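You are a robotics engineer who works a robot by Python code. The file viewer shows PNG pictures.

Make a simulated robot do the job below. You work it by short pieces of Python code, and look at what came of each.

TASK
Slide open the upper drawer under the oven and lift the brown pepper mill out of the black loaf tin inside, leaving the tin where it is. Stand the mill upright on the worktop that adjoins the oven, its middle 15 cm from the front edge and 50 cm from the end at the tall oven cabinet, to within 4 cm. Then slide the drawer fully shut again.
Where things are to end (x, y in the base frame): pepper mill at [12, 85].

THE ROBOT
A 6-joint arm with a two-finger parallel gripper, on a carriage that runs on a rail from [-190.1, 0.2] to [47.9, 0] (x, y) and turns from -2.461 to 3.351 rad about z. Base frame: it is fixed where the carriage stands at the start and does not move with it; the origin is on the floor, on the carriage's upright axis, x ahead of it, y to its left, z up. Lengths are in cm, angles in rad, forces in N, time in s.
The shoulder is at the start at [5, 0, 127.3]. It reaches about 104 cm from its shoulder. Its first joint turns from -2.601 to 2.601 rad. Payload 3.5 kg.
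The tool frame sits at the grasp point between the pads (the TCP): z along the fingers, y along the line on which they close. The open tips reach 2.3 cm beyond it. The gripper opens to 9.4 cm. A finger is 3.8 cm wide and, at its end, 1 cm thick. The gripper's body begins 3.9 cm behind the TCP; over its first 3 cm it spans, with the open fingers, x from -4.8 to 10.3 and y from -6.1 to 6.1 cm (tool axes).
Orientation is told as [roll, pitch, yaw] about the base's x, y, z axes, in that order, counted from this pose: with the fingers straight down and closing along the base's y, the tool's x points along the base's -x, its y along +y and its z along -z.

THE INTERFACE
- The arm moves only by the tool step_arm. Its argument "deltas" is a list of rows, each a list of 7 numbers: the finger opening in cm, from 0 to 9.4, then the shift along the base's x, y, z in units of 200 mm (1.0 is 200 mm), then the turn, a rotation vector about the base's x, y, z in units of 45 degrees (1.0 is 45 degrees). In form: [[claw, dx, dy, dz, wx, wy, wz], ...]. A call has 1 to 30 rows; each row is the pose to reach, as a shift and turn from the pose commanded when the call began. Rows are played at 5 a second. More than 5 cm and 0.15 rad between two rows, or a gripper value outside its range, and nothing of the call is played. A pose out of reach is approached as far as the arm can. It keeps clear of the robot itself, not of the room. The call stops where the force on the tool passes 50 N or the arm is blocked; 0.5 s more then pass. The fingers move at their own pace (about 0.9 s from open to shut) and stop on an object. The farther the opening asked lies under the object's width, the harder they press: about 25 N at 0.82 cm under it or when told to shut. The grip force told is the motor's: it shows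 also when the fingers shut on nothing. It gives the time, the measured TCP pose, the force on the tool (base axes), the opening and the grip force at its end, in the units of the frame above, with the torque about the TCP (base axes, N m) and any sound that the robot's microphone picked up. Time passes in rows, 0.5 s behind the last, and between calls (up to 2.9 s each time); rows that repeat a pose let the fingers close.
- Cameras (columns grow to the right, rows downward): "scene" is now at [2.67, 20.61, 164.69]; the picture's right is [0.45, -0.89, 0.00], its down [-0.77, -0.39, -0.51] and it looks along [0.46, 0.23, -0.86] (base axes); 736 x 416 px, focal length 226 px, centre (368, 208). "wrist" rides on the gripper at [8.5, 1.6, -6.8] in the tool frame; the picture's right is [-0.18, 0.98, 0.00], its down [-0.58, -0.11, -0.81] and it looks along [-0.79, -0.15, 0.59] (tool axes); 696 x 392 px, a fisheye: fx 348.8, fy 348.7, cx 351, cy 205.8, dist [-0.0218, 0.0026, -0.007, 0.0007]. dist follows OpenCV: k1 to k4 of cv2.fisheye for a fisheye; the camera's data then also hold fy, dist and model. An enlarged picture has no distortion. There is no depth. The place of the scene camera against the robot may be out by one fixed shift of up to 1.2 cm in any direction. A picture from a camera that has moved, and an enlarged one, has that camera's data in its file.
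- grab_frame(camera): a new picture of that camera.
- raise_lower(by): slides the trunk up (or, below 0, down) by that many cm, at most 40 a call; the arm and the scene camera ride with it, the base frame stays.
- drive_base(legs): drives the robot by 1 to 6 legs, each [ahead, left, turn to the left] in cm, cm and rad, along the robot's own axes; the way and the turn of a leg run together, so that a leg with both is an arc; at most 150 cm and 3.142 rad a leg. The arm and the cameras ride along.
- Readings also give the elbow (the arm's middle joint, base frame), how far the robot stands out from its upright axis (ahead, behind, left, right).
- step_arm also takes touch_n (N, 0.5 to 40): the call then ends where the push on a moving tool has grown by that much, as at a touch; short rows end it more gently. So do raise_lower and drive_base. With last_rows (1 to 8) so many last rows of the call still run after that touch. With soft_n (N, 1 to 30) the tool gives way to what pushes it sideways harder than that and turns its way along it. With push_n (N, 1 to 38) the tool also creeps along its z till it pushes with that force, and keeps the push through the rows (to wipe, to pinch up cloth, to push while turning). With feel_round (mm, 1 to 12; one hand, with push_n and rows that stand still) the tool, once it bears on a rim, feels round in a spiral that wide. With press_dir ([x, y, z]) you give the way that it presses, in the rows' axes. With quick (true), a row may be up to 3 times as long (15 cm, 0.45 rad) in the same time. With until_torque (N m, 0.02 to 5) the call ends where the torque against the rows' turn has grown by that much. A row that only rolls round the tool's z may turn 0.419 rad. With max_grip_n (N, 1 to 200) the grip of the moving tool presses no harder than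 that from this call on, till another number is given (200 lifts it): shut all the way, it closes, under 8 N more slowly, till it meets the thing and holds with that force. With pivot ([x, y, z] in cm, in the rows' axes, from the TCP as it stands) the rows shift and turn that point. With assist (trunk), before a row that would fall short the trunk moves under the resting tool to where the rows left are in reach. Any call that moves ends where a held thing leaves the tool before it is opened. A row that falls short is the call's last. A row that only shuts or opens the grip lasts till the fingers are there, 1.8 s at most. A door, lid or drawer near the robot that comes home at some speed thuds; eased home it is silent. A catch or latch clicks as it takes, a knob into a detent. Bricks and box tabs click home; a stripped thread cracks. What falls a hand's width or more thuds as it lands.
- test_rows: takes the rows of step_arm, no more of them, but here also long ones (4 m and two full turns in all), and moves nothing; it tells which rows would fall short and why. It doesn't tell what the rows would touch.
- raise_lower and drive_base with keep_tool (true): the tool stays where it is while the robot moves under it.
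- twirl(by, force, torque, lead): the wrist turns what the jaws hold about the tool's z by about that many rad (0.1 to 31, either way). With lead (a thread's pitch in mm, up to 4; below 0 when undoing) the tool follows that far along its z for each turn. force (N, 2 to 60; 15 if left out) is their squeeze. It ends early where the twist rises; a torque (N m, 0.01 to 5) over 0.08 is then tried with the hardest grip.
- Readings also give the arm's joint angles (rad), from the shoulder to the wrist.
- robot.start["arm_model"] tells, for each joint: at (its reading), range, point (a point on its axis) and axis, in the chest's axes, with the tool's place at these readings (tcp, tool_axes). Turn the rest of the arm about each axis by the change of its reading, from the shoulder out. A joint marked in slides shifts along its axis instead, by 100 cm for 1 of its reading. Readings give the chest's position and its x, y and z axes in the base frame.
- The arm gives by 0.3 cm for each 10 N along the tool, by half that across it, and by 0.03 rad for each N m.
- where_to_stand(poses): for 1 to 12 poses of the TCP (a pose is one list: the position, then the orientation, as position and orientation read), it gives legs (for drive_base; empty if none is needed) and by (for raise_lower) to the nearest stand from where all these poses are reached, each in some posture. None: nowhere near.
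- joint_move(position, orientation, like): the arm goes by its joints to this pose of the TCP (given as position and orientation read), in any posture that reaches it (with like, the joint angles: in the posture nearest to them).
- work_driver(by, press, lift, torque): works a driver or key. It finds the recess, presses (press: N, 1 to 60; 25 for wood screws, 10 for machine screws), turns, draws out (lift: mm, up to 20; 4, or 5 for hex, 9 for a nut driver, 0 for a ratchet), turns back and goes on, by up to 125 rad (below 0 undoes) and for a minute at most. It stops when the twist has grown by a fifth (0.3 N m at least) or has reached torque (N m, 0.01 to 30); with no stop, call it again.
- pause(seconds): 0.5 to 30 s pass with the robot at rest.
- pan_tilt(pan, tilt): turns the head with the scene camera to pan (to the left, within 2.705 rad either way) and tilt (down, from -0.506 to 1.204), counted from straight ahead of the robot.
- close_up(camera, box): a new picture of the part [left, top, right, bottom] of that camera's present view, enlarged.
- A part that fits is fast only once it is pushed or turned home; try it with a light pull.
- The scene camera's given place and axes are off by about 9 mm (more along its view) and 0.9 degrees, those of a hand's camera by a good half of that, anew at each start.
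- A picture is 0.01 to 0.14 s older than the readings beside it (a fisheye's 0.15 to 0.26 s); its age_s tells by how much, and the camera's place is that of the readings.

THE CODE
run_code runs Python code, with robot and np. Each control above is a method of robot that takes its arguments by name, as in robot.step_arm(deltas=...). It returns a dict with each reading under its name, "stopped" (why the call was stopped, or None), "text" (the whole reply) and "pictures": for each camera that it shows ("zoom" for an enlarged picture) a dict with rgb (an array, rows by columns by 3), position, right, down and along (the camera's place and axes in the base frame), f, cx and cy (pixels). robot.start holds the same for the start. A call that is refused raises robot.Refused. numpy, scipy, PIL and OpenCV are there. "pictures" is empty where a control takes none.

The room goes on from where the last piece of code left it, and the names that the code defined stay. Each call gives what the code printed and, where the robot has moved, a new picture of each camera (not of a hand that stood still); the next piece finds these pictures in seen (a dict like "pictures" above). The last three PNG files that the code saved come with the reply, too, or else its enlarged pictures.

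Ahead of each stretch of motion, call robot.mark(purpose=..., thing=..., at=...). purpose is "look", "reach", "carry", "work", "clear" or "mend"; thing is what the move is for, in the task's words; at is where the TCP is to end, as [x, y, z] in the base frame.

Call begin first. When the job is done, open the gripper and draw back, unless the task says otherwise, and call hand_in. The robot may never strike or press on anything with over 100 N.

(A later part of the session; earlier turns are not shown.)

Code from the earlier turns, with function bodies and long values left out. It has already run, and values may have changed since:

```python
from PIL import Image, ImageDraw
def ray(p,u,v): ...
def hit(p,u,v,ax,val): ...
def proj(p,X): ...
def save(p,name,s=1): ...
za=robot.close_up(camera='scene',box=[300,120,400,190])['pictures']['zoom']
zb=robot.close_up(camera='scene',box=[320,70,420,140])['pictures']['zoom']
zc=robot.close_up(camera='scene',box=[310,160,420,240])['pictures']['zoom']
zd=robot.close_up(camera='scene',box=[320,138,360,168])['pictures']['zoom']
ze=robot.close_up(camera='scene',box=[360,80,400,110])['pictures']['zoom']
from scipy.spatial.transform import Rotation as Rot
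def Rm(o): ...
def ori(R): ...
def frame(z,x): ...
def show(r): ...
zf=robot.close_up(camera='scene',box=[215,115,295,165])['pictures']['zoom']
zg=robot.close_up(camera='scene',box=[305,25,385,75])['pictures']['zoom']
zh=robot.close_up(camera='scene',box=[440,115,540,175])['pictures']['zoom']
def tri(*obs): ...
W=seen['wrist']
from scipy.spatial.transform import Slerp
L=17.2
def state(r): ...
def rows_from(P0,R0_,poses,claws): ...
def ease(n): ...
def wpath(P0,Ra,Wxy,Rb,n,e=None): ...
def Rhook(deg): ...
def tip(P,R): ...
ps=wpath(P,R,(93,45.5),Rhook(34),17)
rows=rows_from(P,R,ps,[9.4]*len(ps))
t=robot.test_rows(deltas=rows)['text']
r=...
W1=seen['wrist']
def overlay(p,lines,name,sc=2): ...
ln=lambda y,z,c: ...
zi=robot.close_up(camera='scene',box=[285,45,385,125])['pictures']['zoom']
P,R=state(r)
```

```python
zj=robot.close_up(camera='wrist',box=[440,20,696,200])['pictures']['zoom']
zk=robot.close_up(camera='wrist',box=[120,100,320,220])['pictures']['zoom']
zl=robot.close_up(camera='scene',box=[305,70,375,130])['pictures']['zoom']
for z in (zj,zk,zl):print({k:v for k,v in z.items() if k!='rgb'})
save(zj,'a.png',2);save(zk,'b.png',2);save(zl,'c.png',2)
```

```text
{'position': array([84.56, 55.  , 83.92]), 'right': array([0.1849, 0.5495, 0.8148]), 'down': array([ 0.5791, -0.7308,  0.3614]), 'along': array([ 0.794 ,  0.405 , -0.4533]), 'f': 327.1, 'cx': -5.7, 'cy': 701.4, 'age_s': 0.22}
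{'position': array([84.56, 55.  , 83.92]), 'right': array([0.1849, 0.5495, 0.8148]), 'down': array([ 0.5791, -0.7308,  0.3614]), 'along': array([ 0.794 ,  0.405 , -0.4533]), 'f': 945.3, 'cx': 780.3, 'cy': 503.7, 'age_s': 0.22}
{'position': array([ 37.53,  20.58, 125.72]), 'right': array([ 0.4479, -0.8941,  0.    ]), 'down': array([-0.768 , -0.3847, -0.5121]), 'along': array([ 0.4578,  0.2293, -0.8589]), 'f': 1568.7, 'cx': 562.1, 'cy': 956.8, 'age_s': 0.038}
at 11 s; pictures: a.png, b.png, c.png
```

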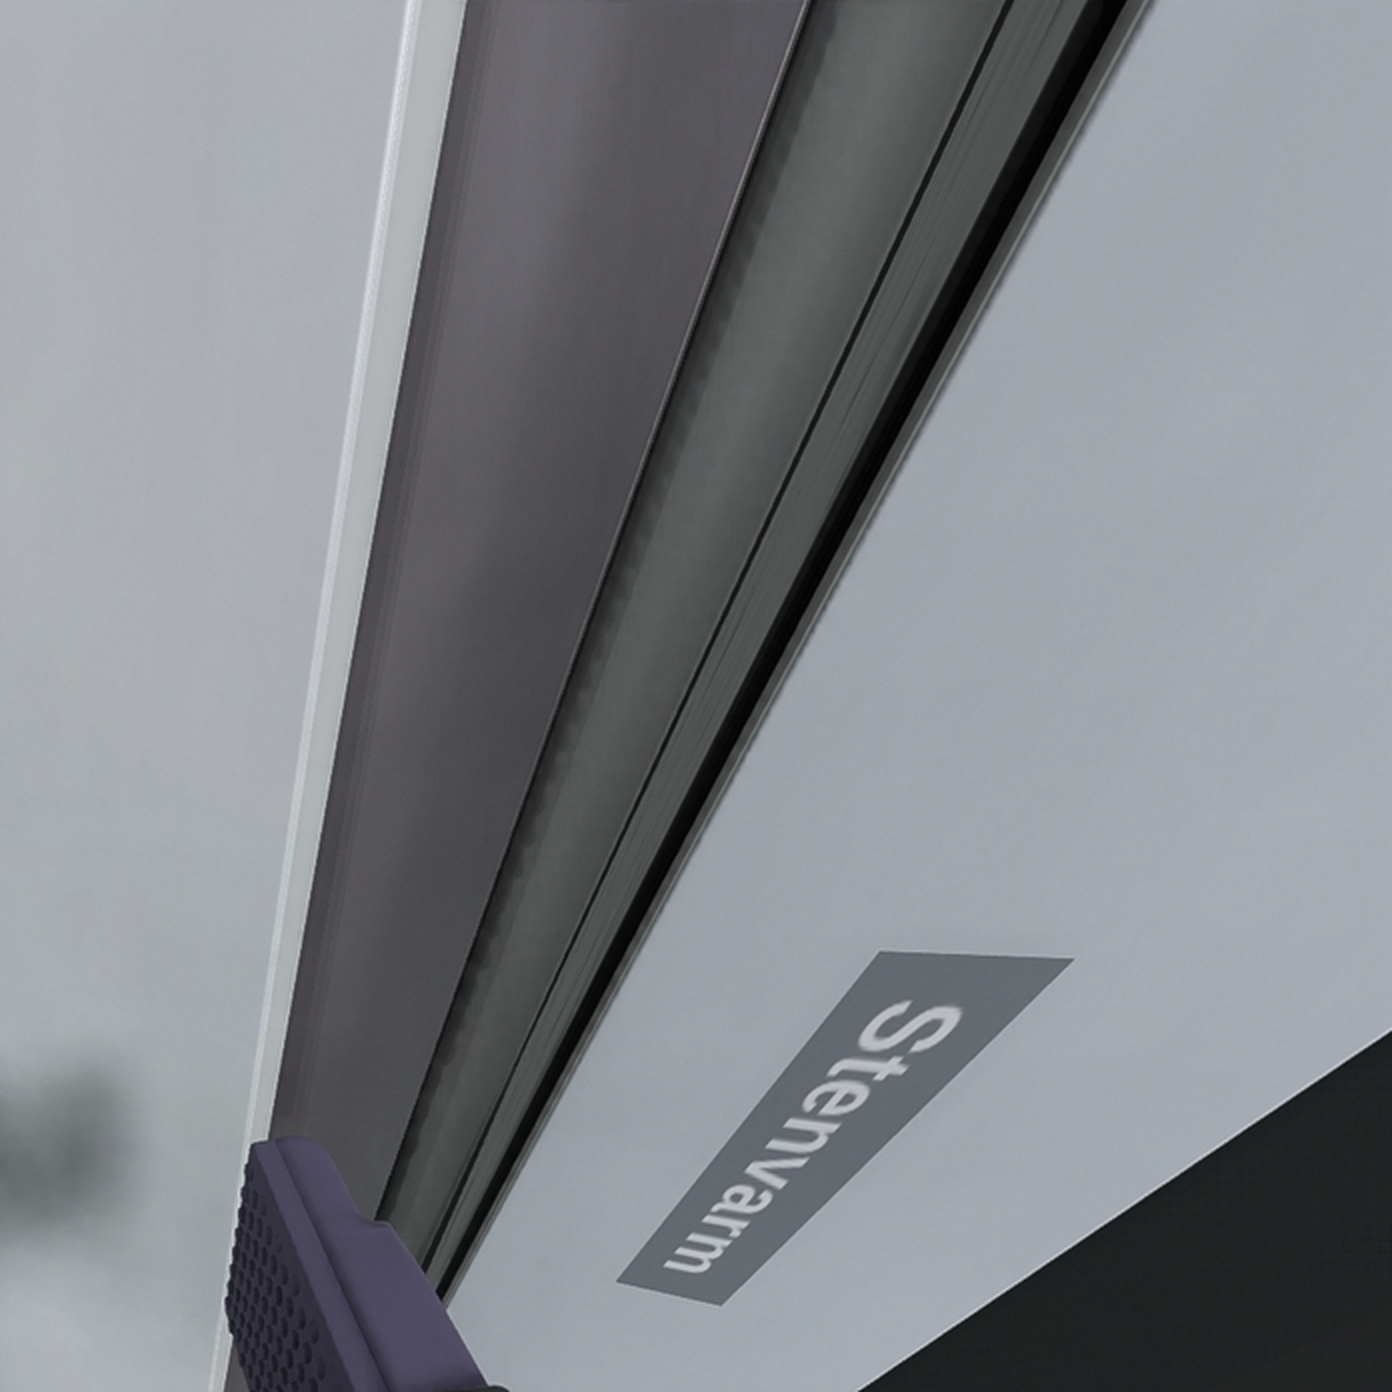

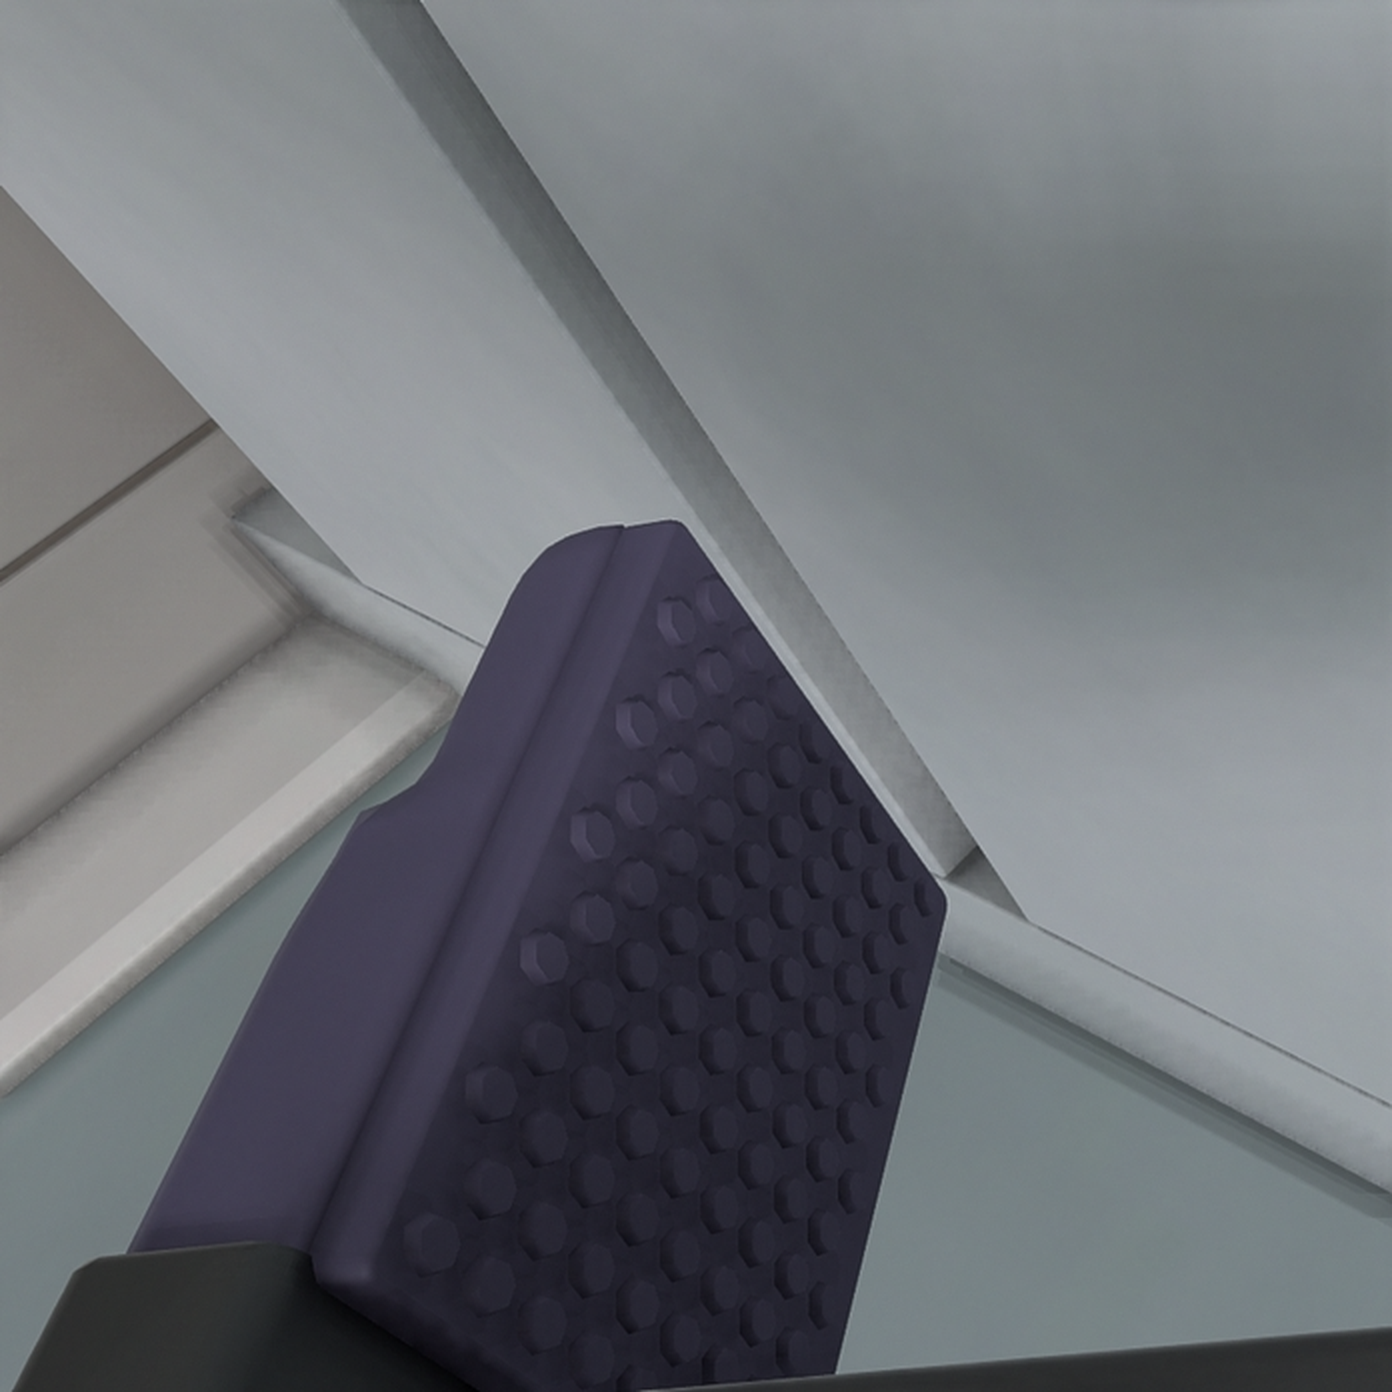

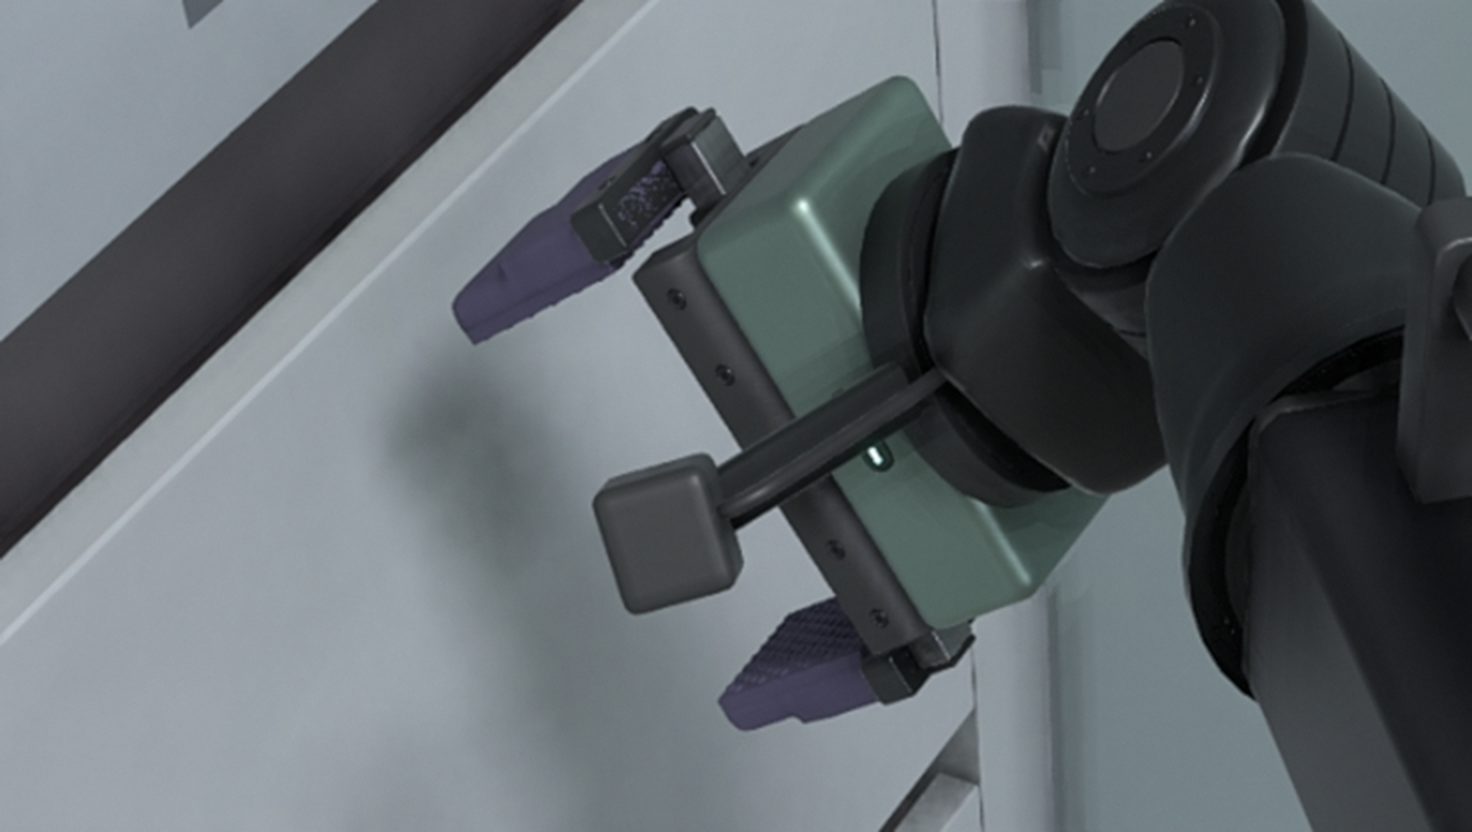

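```python
from scipy.optimize import least_squares
def corr(p,e):
    A=np.column_stack([p['right'],p['down'],p['along']]).astype(float)
    U,_,Vt=np.linalg.svd(A);A=U@Vt
    q=dict(p);q['position']=np.array(p['position'])+A@e[:3]
    B=A@Rot.from_rotvec(e[3:6]).as_matrix();q['right'],q['down'],q['along']=B.T
    return q
Pa,Ra=np.array([96.62,10.23,71.06]),Rm([-0.001,0,-0.002]);Pb,Rb=state(r)
h=lambda u,v:(u/2,v/2)
names=['Y0','Yo','zt','zo','xl','xr','lx0','lx1','lz0','lz1','th','zb','zl','xf','xol','yc','zc','fw','fl','fy','wx','wy','wz']
x0=np.array([70.2,70.2,80,85.5,64.2,124,90,97,88,90,1.8,48,45,124,64.6,74.7,83,1.9,2.3,4.71,62,70,87])
def res(v,pr=False):
    es,ew=v[:6],v[6:12];g=dict(zip(names,v[12:]));G=type('G',(),g);out=[]
    def pt(p,e,uv,X,sig=0.0012):
        q=corr(p,e);d=(proj(q,X)-np.array(uv))/p['f']/sig;out.extend(d)
        if pr:print(np.round(X,1),d.round(1))
    def li(p,e,uv,y,z,sig=0.0015):
        o,d=ray(corr(p,e),*uv);n=np.cross([1,0,0],[0,y-o[1],z-o[2]]);n/=np.linalg.norm(n);out.append(n@d/sig)
        if pr:print('line',round(y,1),round(z,1),round(out[-1],1))
    lg={'BL':[G.lx0,G.Yo,G.lz0],'TL':[G.lx0,G.Yo,G.lz1],'BR':[G.lx1,G.Yo,G.lz0],'TR':[G.lx1,G.Yo,G.lz1]}
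    for k,uv in dict(BL=(880,951),TL=(1075,959),BR=(615,1281),TR=(722,1306)).items():pt(zj,ew,h(*uv),lg[k],.003)
    for k,uv in dict(TL=(362,221),TR=(485,119),BR=(496,178),BL=(378,282)).items():pt(zi,es,h(*uv),lg[k])
    for k,uv in dict(TL=(305,255),TR=(338,213),BR=(338,229),BL=(306,270)).items():pt(zb,es,uv,lg[k],.003)
    F=lambda sx,sy,P=Pb,R=Rb:P+R@np.array([sx*G.fw,sy*G.fy,G.fl])
    pt(zj,ew,h(252,1141),F(1,1),.005);pt(zj,ew,h(226,1310),F(-1,1),.008);pt(zk,ew,h(680,519),F(1,-1),.004);pt(zk,ew,h(948,897),F(-1,-1),.004)
    pt(zl,es,h(476,344),F(1,1),.002);pt(zl,es,h(719,701),F(1,-1),.002);pt(zh,es,(186,344),F(1,1,Pa,Ra),.003)
    for uv in((412,0),(252,1130)):li(zj,ew,h(*uv),G.Y0,G.zt,.004)
    for uv in((466,0),(272,1135)):li(zj,ew,h(*uv),G.Y0+G.th,G.zt,.004)
    for uv in((1160,0),(447,1305)):li(zj,ew,h(*uv),G.Yo,G.zo,.004)
    pt(zk,ew,h(232,518),[G.xf,G.Y0,0],.003);pt(zc,es,(443,82),[G.xf,G.Y0,0],.003)
    pt(zk,ew,h(943,877),[G.xr,G.Y0,G.zl],.003);pt(zl,es,h(978,785),[G.xr,G.Y0,G.zl]);pt(za,es,(556,122),[G.xr,G.Y0,G.zl],.003)
    pt(zk,ew,h(1028,920),[G.xr,G.Y0,G.zb],.003);pt(zl,es,h(975,708),[G.xr,G.Y0,G.zb],.002)
    pt(zd,es,(298,322),[G.xl,G.Y0,G.zt],.003);pt(zf,es,(343,295),[G.xl,G.Y0,G.zt],.002)
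    pt(ze,es,(427,212),[G.xr,G.Y0,G.zt],.003);pt(zg,es,(435,220),[G.xr,G.Y0,G.zt],.002)
    pt(zg,es,(406,212),[G.xr,G.Y0+G.th,G.zt],.002)
    pt(zd,es,(285,203),[G.xol,G.Yo,G.zo],.003);pt(zf,es,(273,155),[G.xol,G.Yo,G.zo],.002)
    li(zg,es,(429,88),G.Yo,G.zo)
    pt(zd,es,(240,219),[G.wx,G.wy,G.wz],.003);pt(zf,es,(188,166),[G.wx,G.wy,G.wz],.002)
    q=corr(zg,es);out.append((hit(q,353,200,0,G.xr+.2)[1]-G.yc)/.1);out.append(G.zc-83)
    out+=list(es[:3]/np.array([.7,.7,.9]))+list(es[3:]/.012)+list(ew[:3]/.4)+list(ew[3:]/.008)
    out+=[(G.fw-1.9)/.1,(G.fl-2.3)/.1,(G.fy-4.73)/.05]
    return np.array(out)
sol=least_squares(res,np.r_[np.zeros(12),x0],diff_step=None);v=sol.x
res(v,True)
ES,EW=v[:6],v[6:12];print(ES.round(4),EW.round(4),sol.cost)
cov=np.linalg.pinv(sol.jac.T@sol.jac)
for n,a_,sd in zip(names,v[12:],np.sqrt(np.diag(cov))[12:]):print(n,round(a_,2),round(sd,2))
print(hit(corr(zg,ES),353,200,0,v[12+5]+.2),hit(corr(zg,ES),357,245,0,v[12+5]+.2))
```

```text
[90.6 69.8 87.6] [-0.1  0.1]
[90.6 69.8 89.3] [ 0.1 -0.2]
[96.7 69.8 87.6] [0.3 0.2]
[96.7 69.8 89.3] [-0.3 -0.2]
[90.6 69.8 89.3] [ 0.4 -0.2]
[96.7 69.8 89.3] [-0.4 -0.3]
[96.7 69.8 87.6] [0.2 0.3]
[90.6 69.8 87.6] [ 0.2 -0.2]
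[90.6 69.8 89.3] [ 0.1 -0.5]
[96.7 69.8 89.3] [-0.2 -0.2]
[96.7 69.8 87.6] [-0.1  0. ]
[90.6 69.8 87.6] [ 0.  -0.1]
[91.2 64.2 81.4] [0.2 0.7]
[94.9 64.2 81.4] [0.2 0.2]
[91.2 58.9 73.5] [-0.1 -0.4]
[94.9 58.9 73.6] [0.3 0. ]
[91.2 64.2 81.4] [0.1 0.6]
[91.2 58.9 73.5] [-0.4 -0.1]
[94.8 15.  68.8] [-0.6  0.8]
line 69.9 79.6 -0.7
line 69.9 79.6 0.5
line 71.6 79.6 -0.1
line 71.6 79.6 0.8
line 69.8 85.1 0.3
line 69.8 85.1 -0.6
[123.7  69.9   0. ] [-0.2  0.3]
[123.7  69.9   0. ] [0.6 0.7]
[123.2  69.9  43.1] [0.2 0. ]
[123.2  69.9  43.1] [0.1 0.1]
[123.2  69.9  43.1] [0.  0.2]
[123.2  69.9  46.7] [ 0.  -0.1]
[123.2  69.9  46.7] [-0.2 -0. ]
[63.6 69.9 79.6] [0.1 0. ]
[63.6 69.9 79.6] [-0.2 -0.2]
[123.2  69.9  79.6] [0.1 0. ]
[123.2  69.9  79.6] [ 0.1 -0.2]
[123.2  71.6  79.6] [-0.4 -0.1]
[64.1 69.8 85.1] [0.2 0.1]
[64.1 69.8 85.1] [0.3 0.4]
line 69.8 85.1 -0.4
[61.6 69.9 86.7] [ 0. -0.]
[61.6 69.9 86.7] [-0.  0.]
[-0.2524  0.6287  0.2314 -0.0041 -0.0026  0.0106] [ 0.314   0.0857  0.1884 -0.0066 -0.0046 -0.0047] 5.986650391319869
Y0 69.89 0.24
Yo 69.77 0.15
zt 79.61 0.12
zo 85.13 0.1
xl 63.63 0.19
xr 123.17 0.36
lx0 90.56 0.11
lx1 96.71 0.14
lz0 87.6 0.09
lz1 89.28 0.1
th 1.69 0.17
zb 46.71 0.35
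zl 43.15 0.34
xf 123.72 0.3
xol 64.06 0.18
yc 74.5 0.1
zc 83.0 1.0
fw 1.84 0.04
fl 2.29 0.1
fy 4.74 0.04
wx 61.58 0.41
wy 69.88 0.68
wz 86.69 0.57
[123.4  74.5  79.5] [123.4  74.5  77.5]
at 11 s; pictures: none, as the robot has not moved
```

```python
P,R=state(r);WZ=(P-L*R[:,2])[2];print(WZ)
def hookpose(ty,deg,x=93):
    R=Rhook(deg);off=19.5*R[:,2]+4.72*R[:,1]
    W=np.array([x,ty-off[1],WZ]);return W+L*R[:,2],R
key=[(66,34.2),(68,34.5),(70,35),(71.5,36.5),(72.4,38.5),(73.1,41),(73.3,43),(73.3,44)]
ps=[hookpose(*k) for k in key]
for p in ps:print(p[0].round(2),tip(*p).round(2))
rows=rows_from(P,R,ps,[9.4]*len(ps))
print(robot.test_rows(deltas=rows)['text'])
r=robot.step_arm(deltas=rows,touch_n=8);show(r);print(tip(*state(r)))
z=robot.close_up(camera='scene',box=[280,50,360,110])
```

```text
88.3550483762484
[93.   61.44 78.69] [93.   65.99 81.28]
[93.   63.43 78.61] [93.   67.99 81.18]
[93.   65.41 78.49] [93.   69.99 81.02]
[93.   66.84 78.12] [93.   71.49 80.53]
[93.   67.66 77.65] [93.   72.39 79.89]
[93.   68.27 77.07] [93.   73.09 79.11]
[93.   68.4  76.62] [93.   73.29 78.49]
[93.   68.37 76.41] [93.   73.29 78.19]
every row is in reach
{'stopped': None, 'position': [93.0, 68.35, 76.33], 'orientation': [0.805, 0.004, -0.002], 'wrist_force': [-0.8, 0.2, -0.2], 'moment': [0.01, -0.01, 0.0], 'opening': 9.42, 'finger_force': 0.1, 'joint angles': [-0.813, 0.0, 0.187, 0.187, 0.623, -1.023, 0.634], 'robot x, y, heading': [35.15, -0.03, 0.001], 'chest position': [34.89, 0.02, 88.27]}
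["joints allow a turn about the tool's z of: [2.269, -3.491]"]
[93.01700602 73.2655091  78.12373383]
at 16 s; pictures: scene, wrist, 027_zoom.png
```

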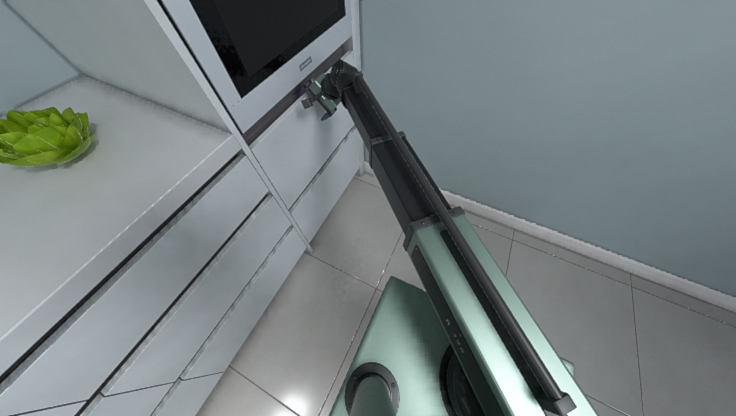

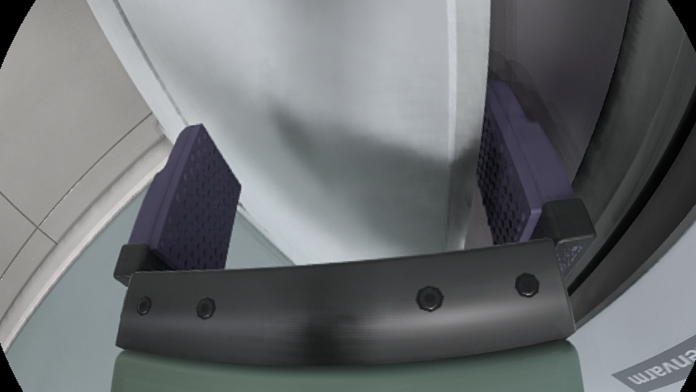

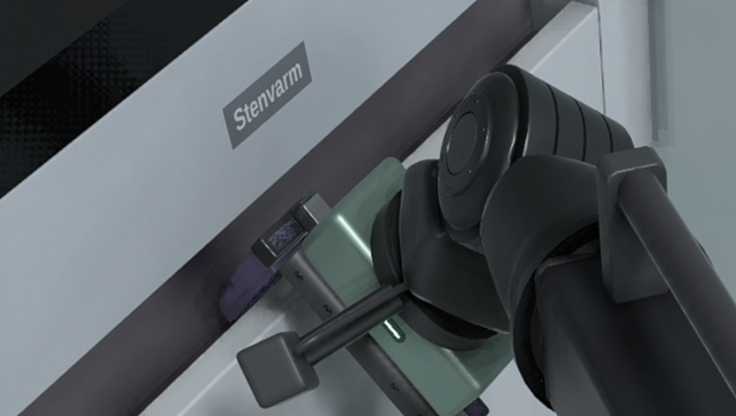

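```python
robot.mark(purpose='work',thing='upper drawer under the oven',at=[93,35.4,76.4])
n=26;t=np.arange(1,n+1)/n;e=3*t**2-2*t**3
rows=[[9.4,0,float(-33*k/20),0,0,0,0] for k in e]
print(robot.test_rows(deltas=rows)['text'])
r=robot.step_arm(deltas=rows);show(r);print(tip(*state(r)))
z=robot.close_up(camera='scene',box=[235,50,465,230])
```

```text
every row is in reach
{'stopped': None, 'position': [92.92, 35.41, 76.56], 'orientation': [0.804, 0.003, 0.001], 'wrist_force': [-0.6, 3.1, 5.4], 'moment': [0.11, 0.09, -0.03], 'opening': 9.42, 'finger_force': 0.2, 'joint angles': [-0.41, 0.0, 0.089, 0.089, 0.764, -1.283, 0.291], 'robot x, y, heading': [35.15, -0.03, 0.001], 'chest position': [34.84, -0.03, 88.43]}
["joints allow a turn about the tool's z of: [2.618, -3.316]"]
[92.92044916 40.32732748 78.3488237 ]
at 21 s; pictures: scene, wrist, 031_zoom.png
```

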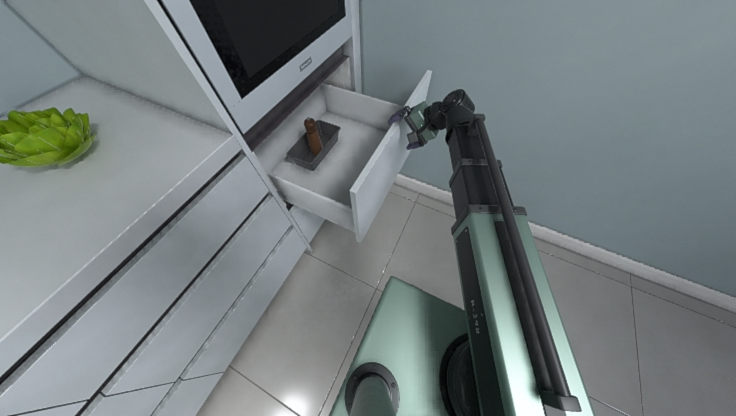

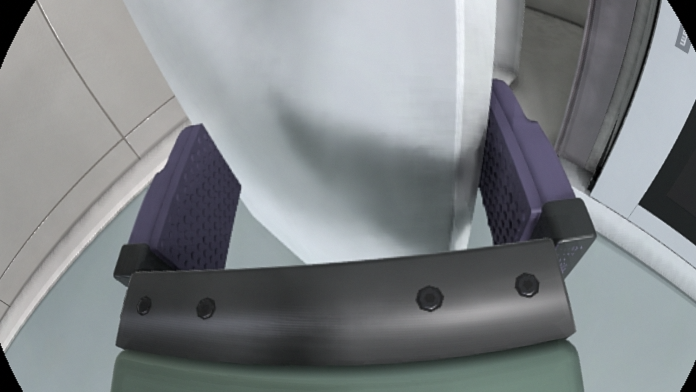

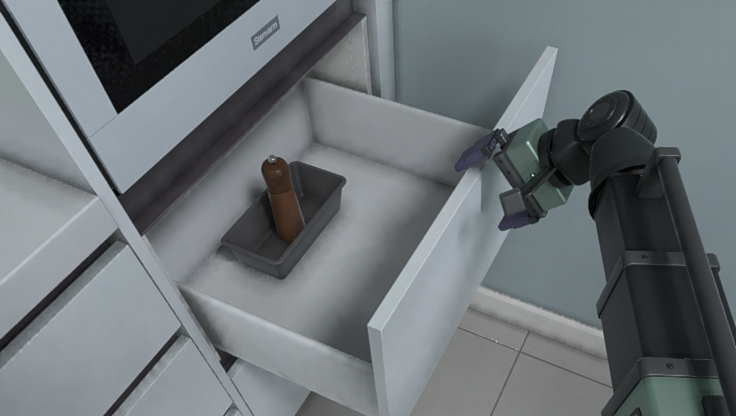

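```python
S4=seen['scene'];zm=z['pictures']['zoom']
zn=robot.close_up(camera='scene',box=[275,110,355,175])['pictures']['zoom']
save(zn,'a.png',2);save(zm,'b.png',2)
print(zn['f'],zn['cx'],zn['cy'])
```

```text
1448.0 707.2 627.2
at 21 s; pictures: a.png, b.png
```

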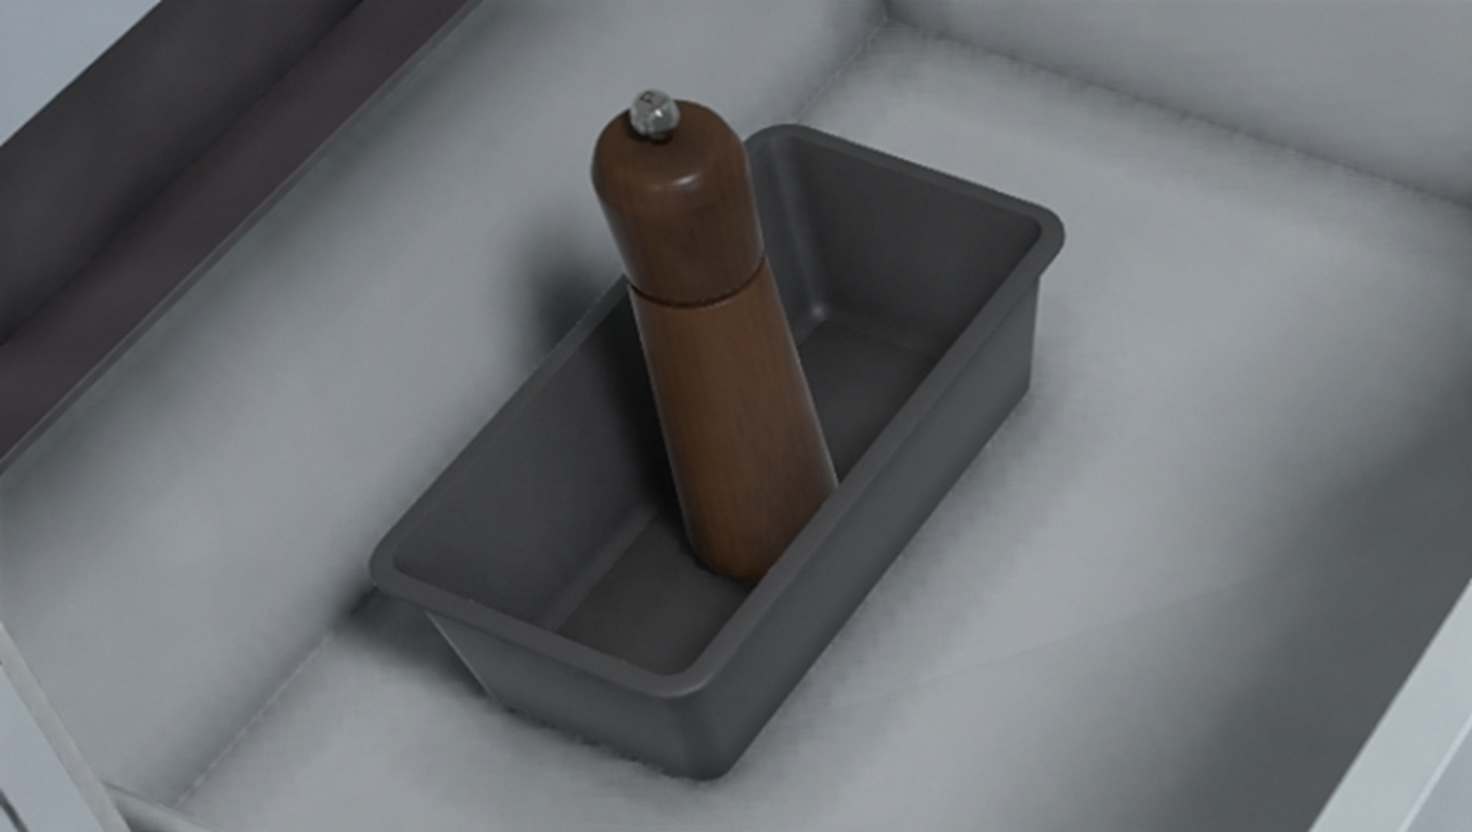

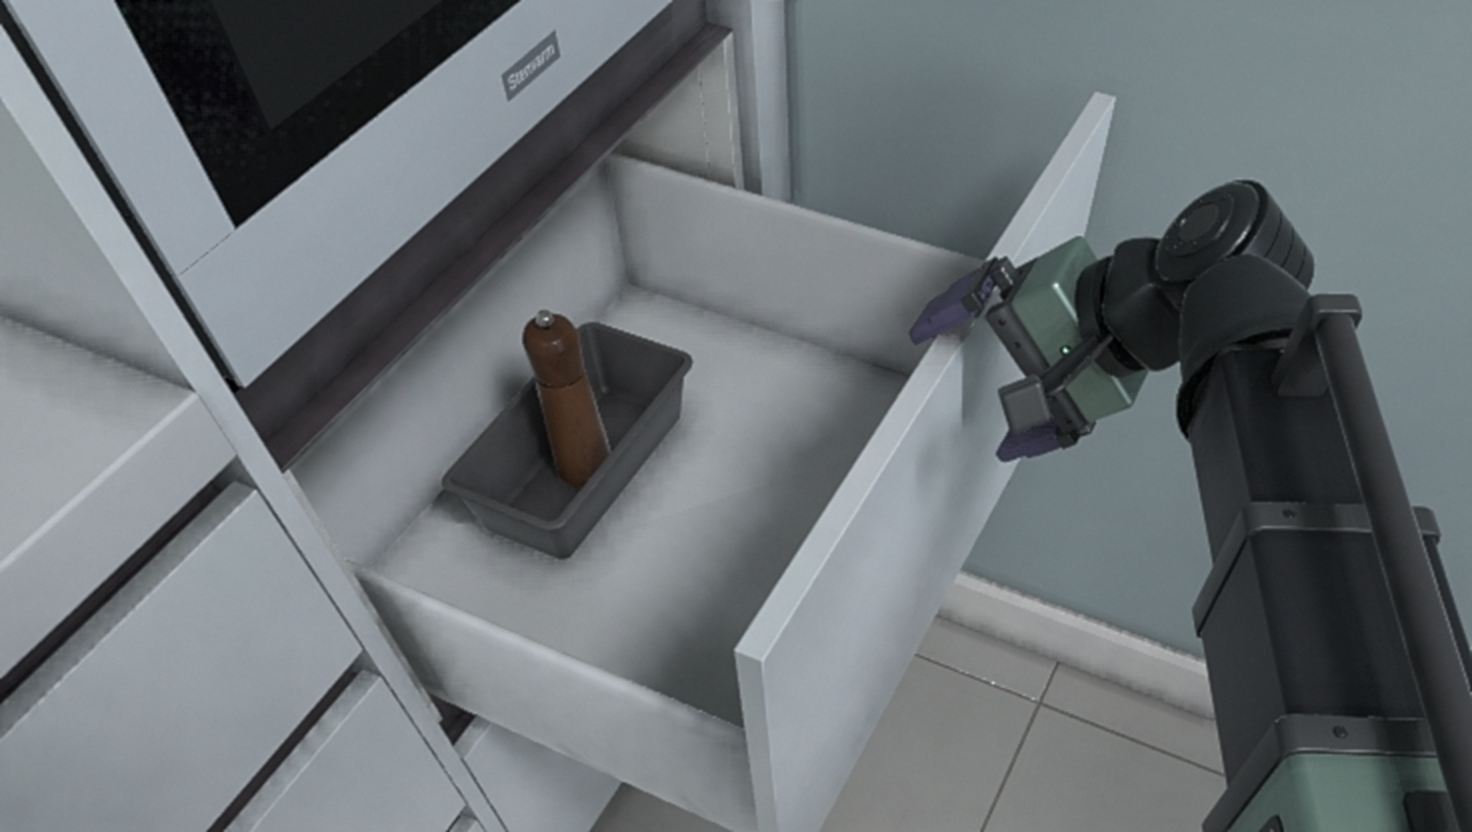

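```python
qn=corr(zn,ES);qm=corr(zm,ES)
print('front TL',hit(qm,*h(762,657),2,79.6),'TR',hit(qm,*h(1115,97),2,79.6))
for X in (120,121,122):print('back-right floor corner',X,hit(qm,*h(630,286),0,X),'side top',hit(qm,*h(612,160),0,X))
for X in (64.5,65.5):print('left side top',hit(qm,*h(560,648),0,X), 'bottom',hit(qm,*h(600,770),0,X))
for Z in (48,49,50,51):
    b=hit(qn,*h(765,520),2,Z+.3)
    print(Z,'base',b,'top',hit(qn,*h(655,113),1,b[1]),hit(qn,*h(655,113),0,b[0]),'seam',hit(qn,*h(696,258),1,b[1]),'back',hit(qn,*h(330,635),2,Z),hit(qn,*h(887,20),2,Z),'tin',hit(qn,*h(715,778),2,Z),hit(qn,*h(1030,385),2,Z))
o,d=ray(qn,*h(670,160));print(o,d)
```

```text
front TL [63.8 37.5 79.6] TR [123.1  37.4  79.6]
back-right floor corner 120 [120.   85.8  49.3] side top [120.   85.1  64. ]
back-right floor corner 121 [121.   86.6  48.3] side top [121.   85.9  63.2]
back-right floor corner 122 [122.   87.4  47.4] side top [122.   86.7  62.5]
left side top [64.5 53.3 69.7] bottom [64.5 54.1 52.5]
left side top [65.5 54.5 67.7] bottom [65.5 55.3 49.8]
48 base [95.1 76.1 48.3] top [95.2 76.1 65.7] [95.1 76.  65.8] seam [95.2 76.1 60. ] back [83.8 87.3 48. ] [121.5  87.2  48. ] tin [84.3 71.3 48. ] [105.5  71.1  48. ]
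49 base [94.3 75.4 49.3] top [94.4 75.4 66.4] [94.3 75.3 66.6] seam [94.5 75.4 60.8] back [83.2 86.4 49. ] [120.4  86.3  49. ] tin [83.7 70.6 49. ] [104.6  70.4  49. ]
50 base [93.6 74.7 50.3] top [93.7 74.7 67.2] [93.6 74.6 67.3] seam [93.7 74.7 61.7] back [82.6 85.5 50. ] [119.3  85.4  50. ] tin [83. 70. 50.] [103.8  69.8  50. ]
51 base [92.8 73.9 51.3] top [92.9 73.9 68. ] [92.8 73.8 68.1] seam [92.9 73.9 62.6] back [82.  84.7 51. ] [118.2  84.6  51. ] tin [82.4 69.3 51. ] [102.9  69.1  51. ]
[ 37.01025224  20.61689253 125.19921172] [ 0.57578046  0.54846192 -0.606355  ]
at 21 s; pictures: none, as the robot has not moved
```

```python
robot.mark(purpose='work',thing='upper drawer under the oven',at=[93,21.4,76.4])
rows=[[9.4,0,float(-k/20),0,0,0,0] for k in np.linspace(1,14,14)]
print(robot.test_rows(deltas=rows)['text'])
r=robot.step_arm(deltas=rows,touch_n=9);show(r);print(tip(*state(r)))
z=robot.close_up(camera='scene',box=[255,60,485,240])
```

```text
every row is in reach
{'stopped': "stopped in row 11: the force on the tool changed by as much as was asked; the commanded pose now lies on the row's line, as far along as the tool got", 'position': [92.9, 26.19, 76.48], 'orientation': [0.806, 0.003, 0.001], 'wrist_force': [1.4, 3.6, 3.2], 'moment': [0.01, 0.0, -0.06], 'opening': 9.42, 'finger_force': 0.2, 'joint angles': [-0.255, 0.0, 0.075, 0.075, 0.791, -1.393, 0.178], 'robot x, y, heading': [35.15, -0.03, 0.001], 'chest position': [34.86, -0.02, 88.42]}
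["joints allow a turn about the tool's z of: [2.793, -3.142]", "stopped in row 11: the force on the tool changed by as much as was asked; the commanded pose now lies on the row's line, as far along as the tool got"]
[92.90048224 31.10374002 78.27865472]
at 26 s; pictures: scene, wrist, 036_zoom.png
```

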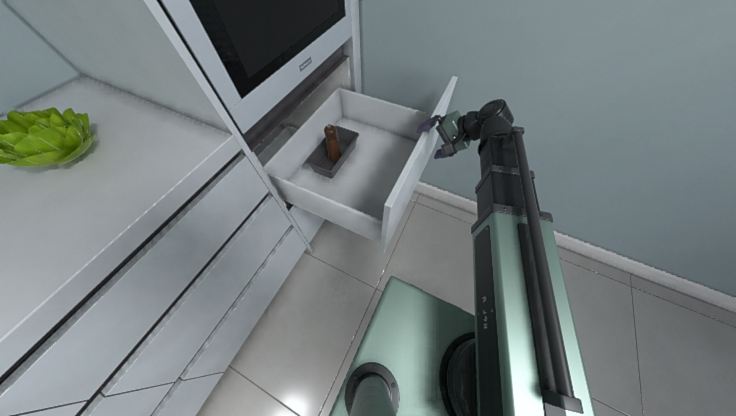

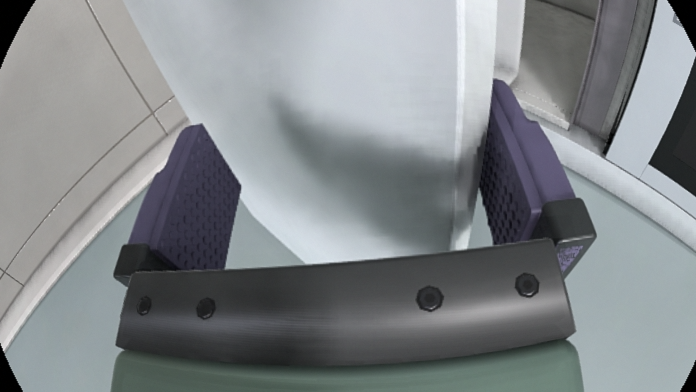

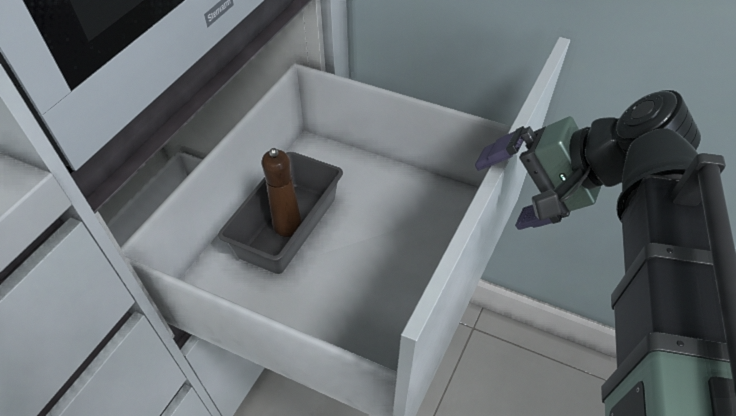

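```python
zo_=z['pictures']['zoom']
zp=robot.close_up(camera='scene',box=[295,115,375,180])['pictures']['zoom']
save(zp,'a.png',2);save(zo_,'b.png',2)
```

```text
at 26 s; pictures: a.png, b.png
```

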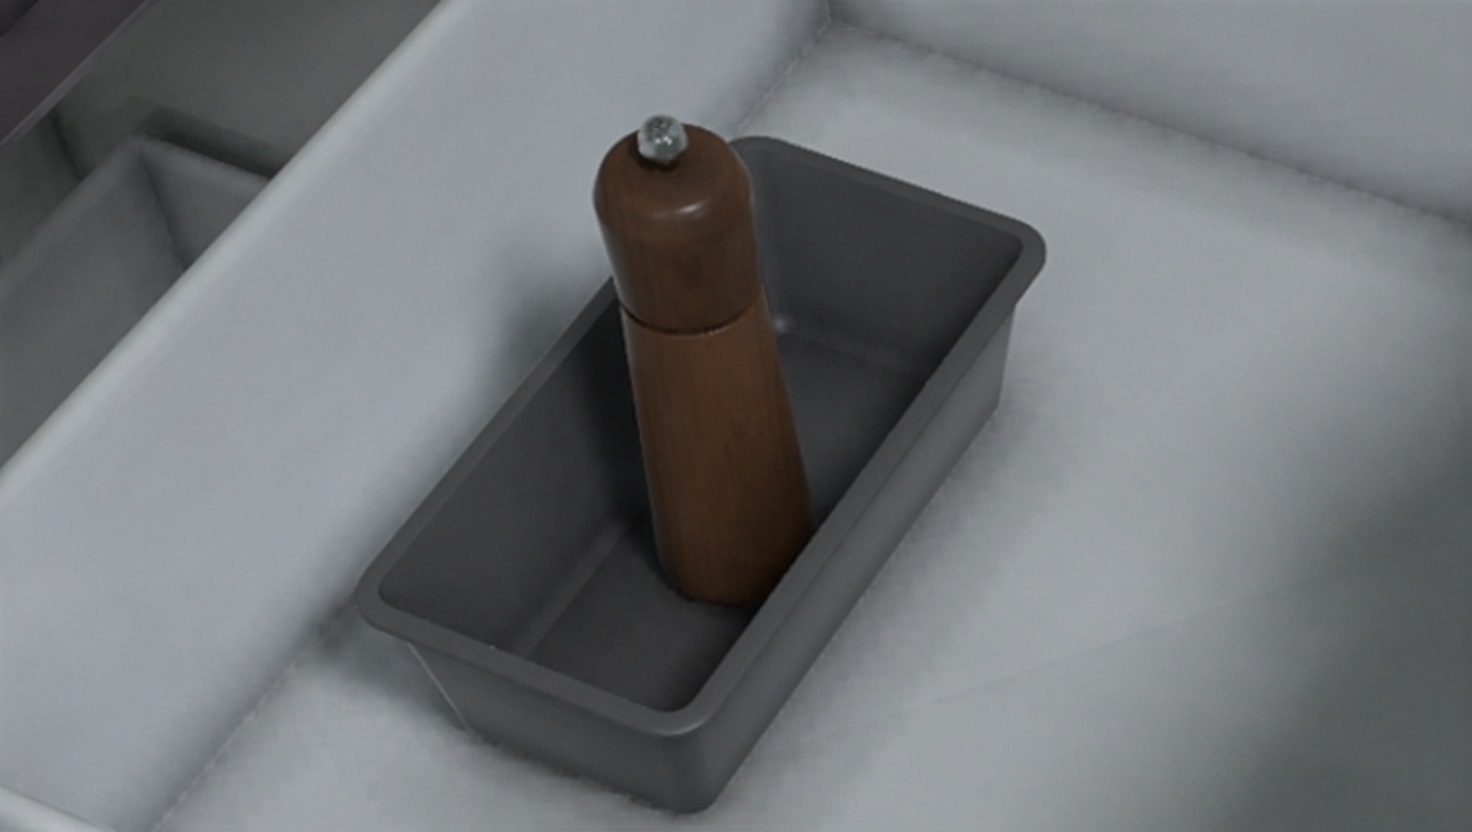

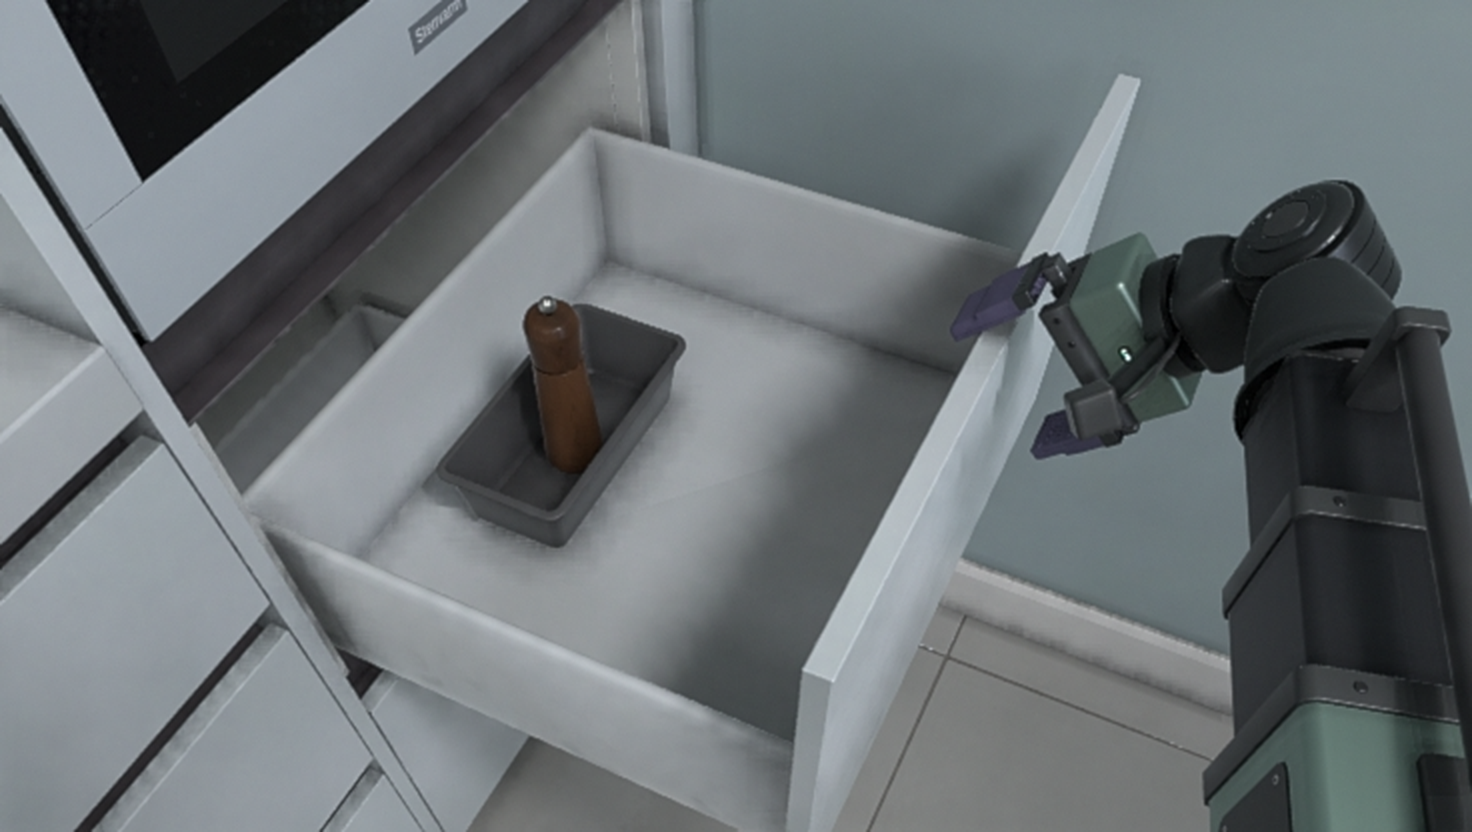

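```python
qp=corr(zp,ES);qo=corr(zo_,ES)
a1=hit(qo,*h(833,682),2,79.6);a2=hit(qo,*h(1140,80),2,79.6);print(a1,a2)
for sh in (9.2,9.35):
    qs=dict(qn);qs['position']=qn['position']+np.array([0,-sh,0])
    print(sh,'knob',tri((qs,*h(655,113)),(qp,*h(662,139))),'corner',tri((qs,*h(887,20)),(qp,*h(829,20))),'rim speck',tri((qs,*h(470,601)),(qp,*h(492,648))))
X=94.
print('knob',hit(qp,*h(662,139),0,X))
def width(u1,v1,u2,v2):
    c=hit(qp,*h((u1+u2)/2,(v1+v2)/2),0,X);o,d1=ray(qp,*h(u1,v1));o,d2=ray(qp,*h(u2,v2));return c,np.linalg.norm(d1-d2)*np.linalg.norm(c-o)
print(width(594,200,752,185),width(620,303,763,282),width(654,540,816,525))
for X_ in (65,66):print(hit(qo,*h(245,500),0,X_))
for X_ in (120,121):print(hit(qo,*h(590,130),0,X_),hit(qo,*h(608,262),0,X_))
for Z in (55,56,57):print([hit(qp,*h(*p),2,Z) for p in ((358,600),(680,735),(1045,250),(760,137))])
```

```text
[63.5 28.  79.6] [123.   28.   79.6]
9.2 knob (array([92.68, 64.53, 68.22]), [0.0, 0.0]) corner (array([119.08,  76.04,  50.23]), [0.0, 0.0]) rim speck (array([76.04, 60.37, 65.29]), [0.01, 0.01])
9.35 knob (array([93.59, 65.25, 67.29]), [0.0, 0.0]) corner (array([120.42,  76.94,  49.01]), [0.0, 0.0]) rim speck (array([76.68, 61.02, 64.32]), [0.01, 0.01])
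knob [94.  65.6 66.9]
(array([94. , 65.5, 64.9]), np.float64(4.785757272076624)) (array([94. , 65.6, 61. ]), np.float64(4.536351215716898)) (array([94. , 65.6, 50.2]), np.float64(5.6161129053381895))
[65.  71.9 69.7]
[66.  73.7 67.7]
[120.   76.9  64.4] [120.   76.6  49.3]
[121.   77.5  63.7] [121.   77.3  48.4]
[array([82.6, 72.2, 55. ]), array([82.3, 60. , 55. ]), array([106.4,  59.7,  55. ]), array([107.2,  71.6,  55. ])]
[array([81.9, 71.4, 56. ]), array([81.6, 59.4, 56. ]), array([105.5,  59.1,  56. ]), array([106.2,  70.9,  56. ])]
[array([81.3, 70.7, 57. ]), array([81. , 58.9, 57. ]), array([104.5,  58.6,  57. ]), array([105.2,  70.1,  57. ])]
at 26 s; pictures: none, as the robot has not moved
```

```python
j=r['joint angles'];ch=np.array(r['chest position']);sh=ch+np.array([5,0,0]);az=-j[0]
ax=np.array([np.cos(az),np.sin(az),0]);lf=np.array([-np.sin(az),np.cos(az),0])
def sec(q,uv):
    o,d=ray(q,*uv);return np.array([(o-sh)@lf,(o-sh)[2]]),np.array([d@lf,d[2]]),o,d
def solve(q,bl,tl):
    o,d1,O,D=sec(q,bl);_,d2,_,D2=sec(q,tl)
    s1,s2=d1[1]/d1[0],d2[1]/d2[0]
    # -hh=o1+s1(w-o0); hh=o1+s2(w-o0)
    w=o[0]-2*o[1]/(s1+s2);hh=o[1]+s2*(w-o[0]);t=(w-o[0])/d2[0]
    return round(w,2),round(hh,2),round((O+t*D2-sh)@ax,1)
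print('seg3',solve(qo,h(1248,480),h(1300,470)))
print('seg2',solve(qo,h(1232,680),h(1296,600)))
print('collar2',solve(qo,h(1224,600),h(1298,495)))
print('green',solve(qo,h(1205,810),h(1296,730)))
zq=robot.close_up(camera='scene',box=[430,90,630,410])['pictures']['zoom'];save(zq,'a.png',2)
M=np.array([93.5,65.2,62.7])
def Rg(phi,a):
    phi,a=np.radians([phi,a]);return frame([np.cos(a)*np.cos(phi),np.cos(a)*np.sin(phi),-np.sin(a)],[0,0,-1])
for phi,a in ((35,45),(45,45),(45,40),(55,45),(40,40)):
    R_=Rg(phi,a);Pt=M-0.8*R_[:,2];Wc=Pt-L*R_[:,2]
    for cx,th in ((14,.4),(13,.5),(12,.6),(12,.8)):
        S=np.array([cx+5*np.cos(th),5*np.sin(th)]);d=Wc[:2]-S;n=np.linalg.norm(d);d/=n;c=np.array([63.5,29.8])-S
        print(phi,a,cx,th,Wc.round(1),'reach',round(n,1),'az',round(np.degrees(np.arctan2(d[1],d[0]))),'corner',round(c[0]*d[1]-c[1]*d[0],1),'at',round(c@d))
```

```text
seg3 (np.float64(2.91), np.float64(2.44), np.float64(37.6))
seg2 (np.float64(3.86), np.float64(3.06), np.float64(30.0))
collar2 (np.float64(3.76), np.float64(3.76), np.float64(34.9))
green (np.float64(4.78), np.float64(4.12), np.float64(23.4))
35 45 14 0.4 [83.1 57.9 75.4] reach 85.4 az 41 corner 8.4 at 52
35 45 13 0.5 [83.1 57.9 75.4] reach 86.0 az 40 corner 8.8 at 53
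35 45 12 0.6 [83.1 57.9 75.4] reach 86.7 az 39 corner 9.3 at 54
35 45 12 0.8 [83.1 57.9 75.4] reach 86.7 az 39 corner 9.6 at 54
45 45 14 0.4 [84.5 56.2 75.4] reach 85.4 az 39 corner 7.0 at 52
45 45 13 0.5 [84.5 56.2 75.4] reach 86.0 az 39 corner 7.5 at 53
45 45 12 0.6 [84.5 56.2 75.4] reach 86.7 az 38 corner 7.9 at 54
45 45 12 0.8 [84.5 56.2 75.4] reach 86.8 az 37 corner 8.3 at 54
45 40 14 0.4 [83.7 55.4 74.3] reach 84.3 az 39 corner 7.0 at 52
45 40 13 0.5 [83.7 55.4 74.3] reach 85.0 az 39 corner 7.4 at 53
45 40 12 0.6 [83.7 55.4 74.3] reach 85.7 az 38 corner 7.8 at 54
45 40 12 0.8 [83.7 55.4 74.3] reach 85.7 az 37 corner 8.2 at 54
55 45 14 0.4 [86.2 54.8 75.4] reach 85.8 az 38 corner 5.7 at 53
55 45 13 0.5 [86.2 54.8 75.4] reach 86.5 az 37 corner 6.1 at 53
55 45 12 0.6 [86.2 54.8 75.4] reach 87.2 az 37 corner 6.5 at 54
55 45 12 0.8 [86.2 54.8 75.4] reach 87.3 az 36 corner 6.9 at 54
40 40 14 0.4 [82.9 56.3 74.3] reach 84.2 az 40 corner 7.7 at 52
40 40 13 0.5 [82.9 56.3 74.3] reach 84.9 az 39 corner 8.1 at 53
40 40 12 0.6 [82.9 56.3 74.3] reach 85.6 az 39 corner 8.6 at 54
40 40 12 0.8 [82.9 56.3 74.3] reach 85.6 az 38 corner 8.9 at 54
at 26 s; pictures: a.png
```

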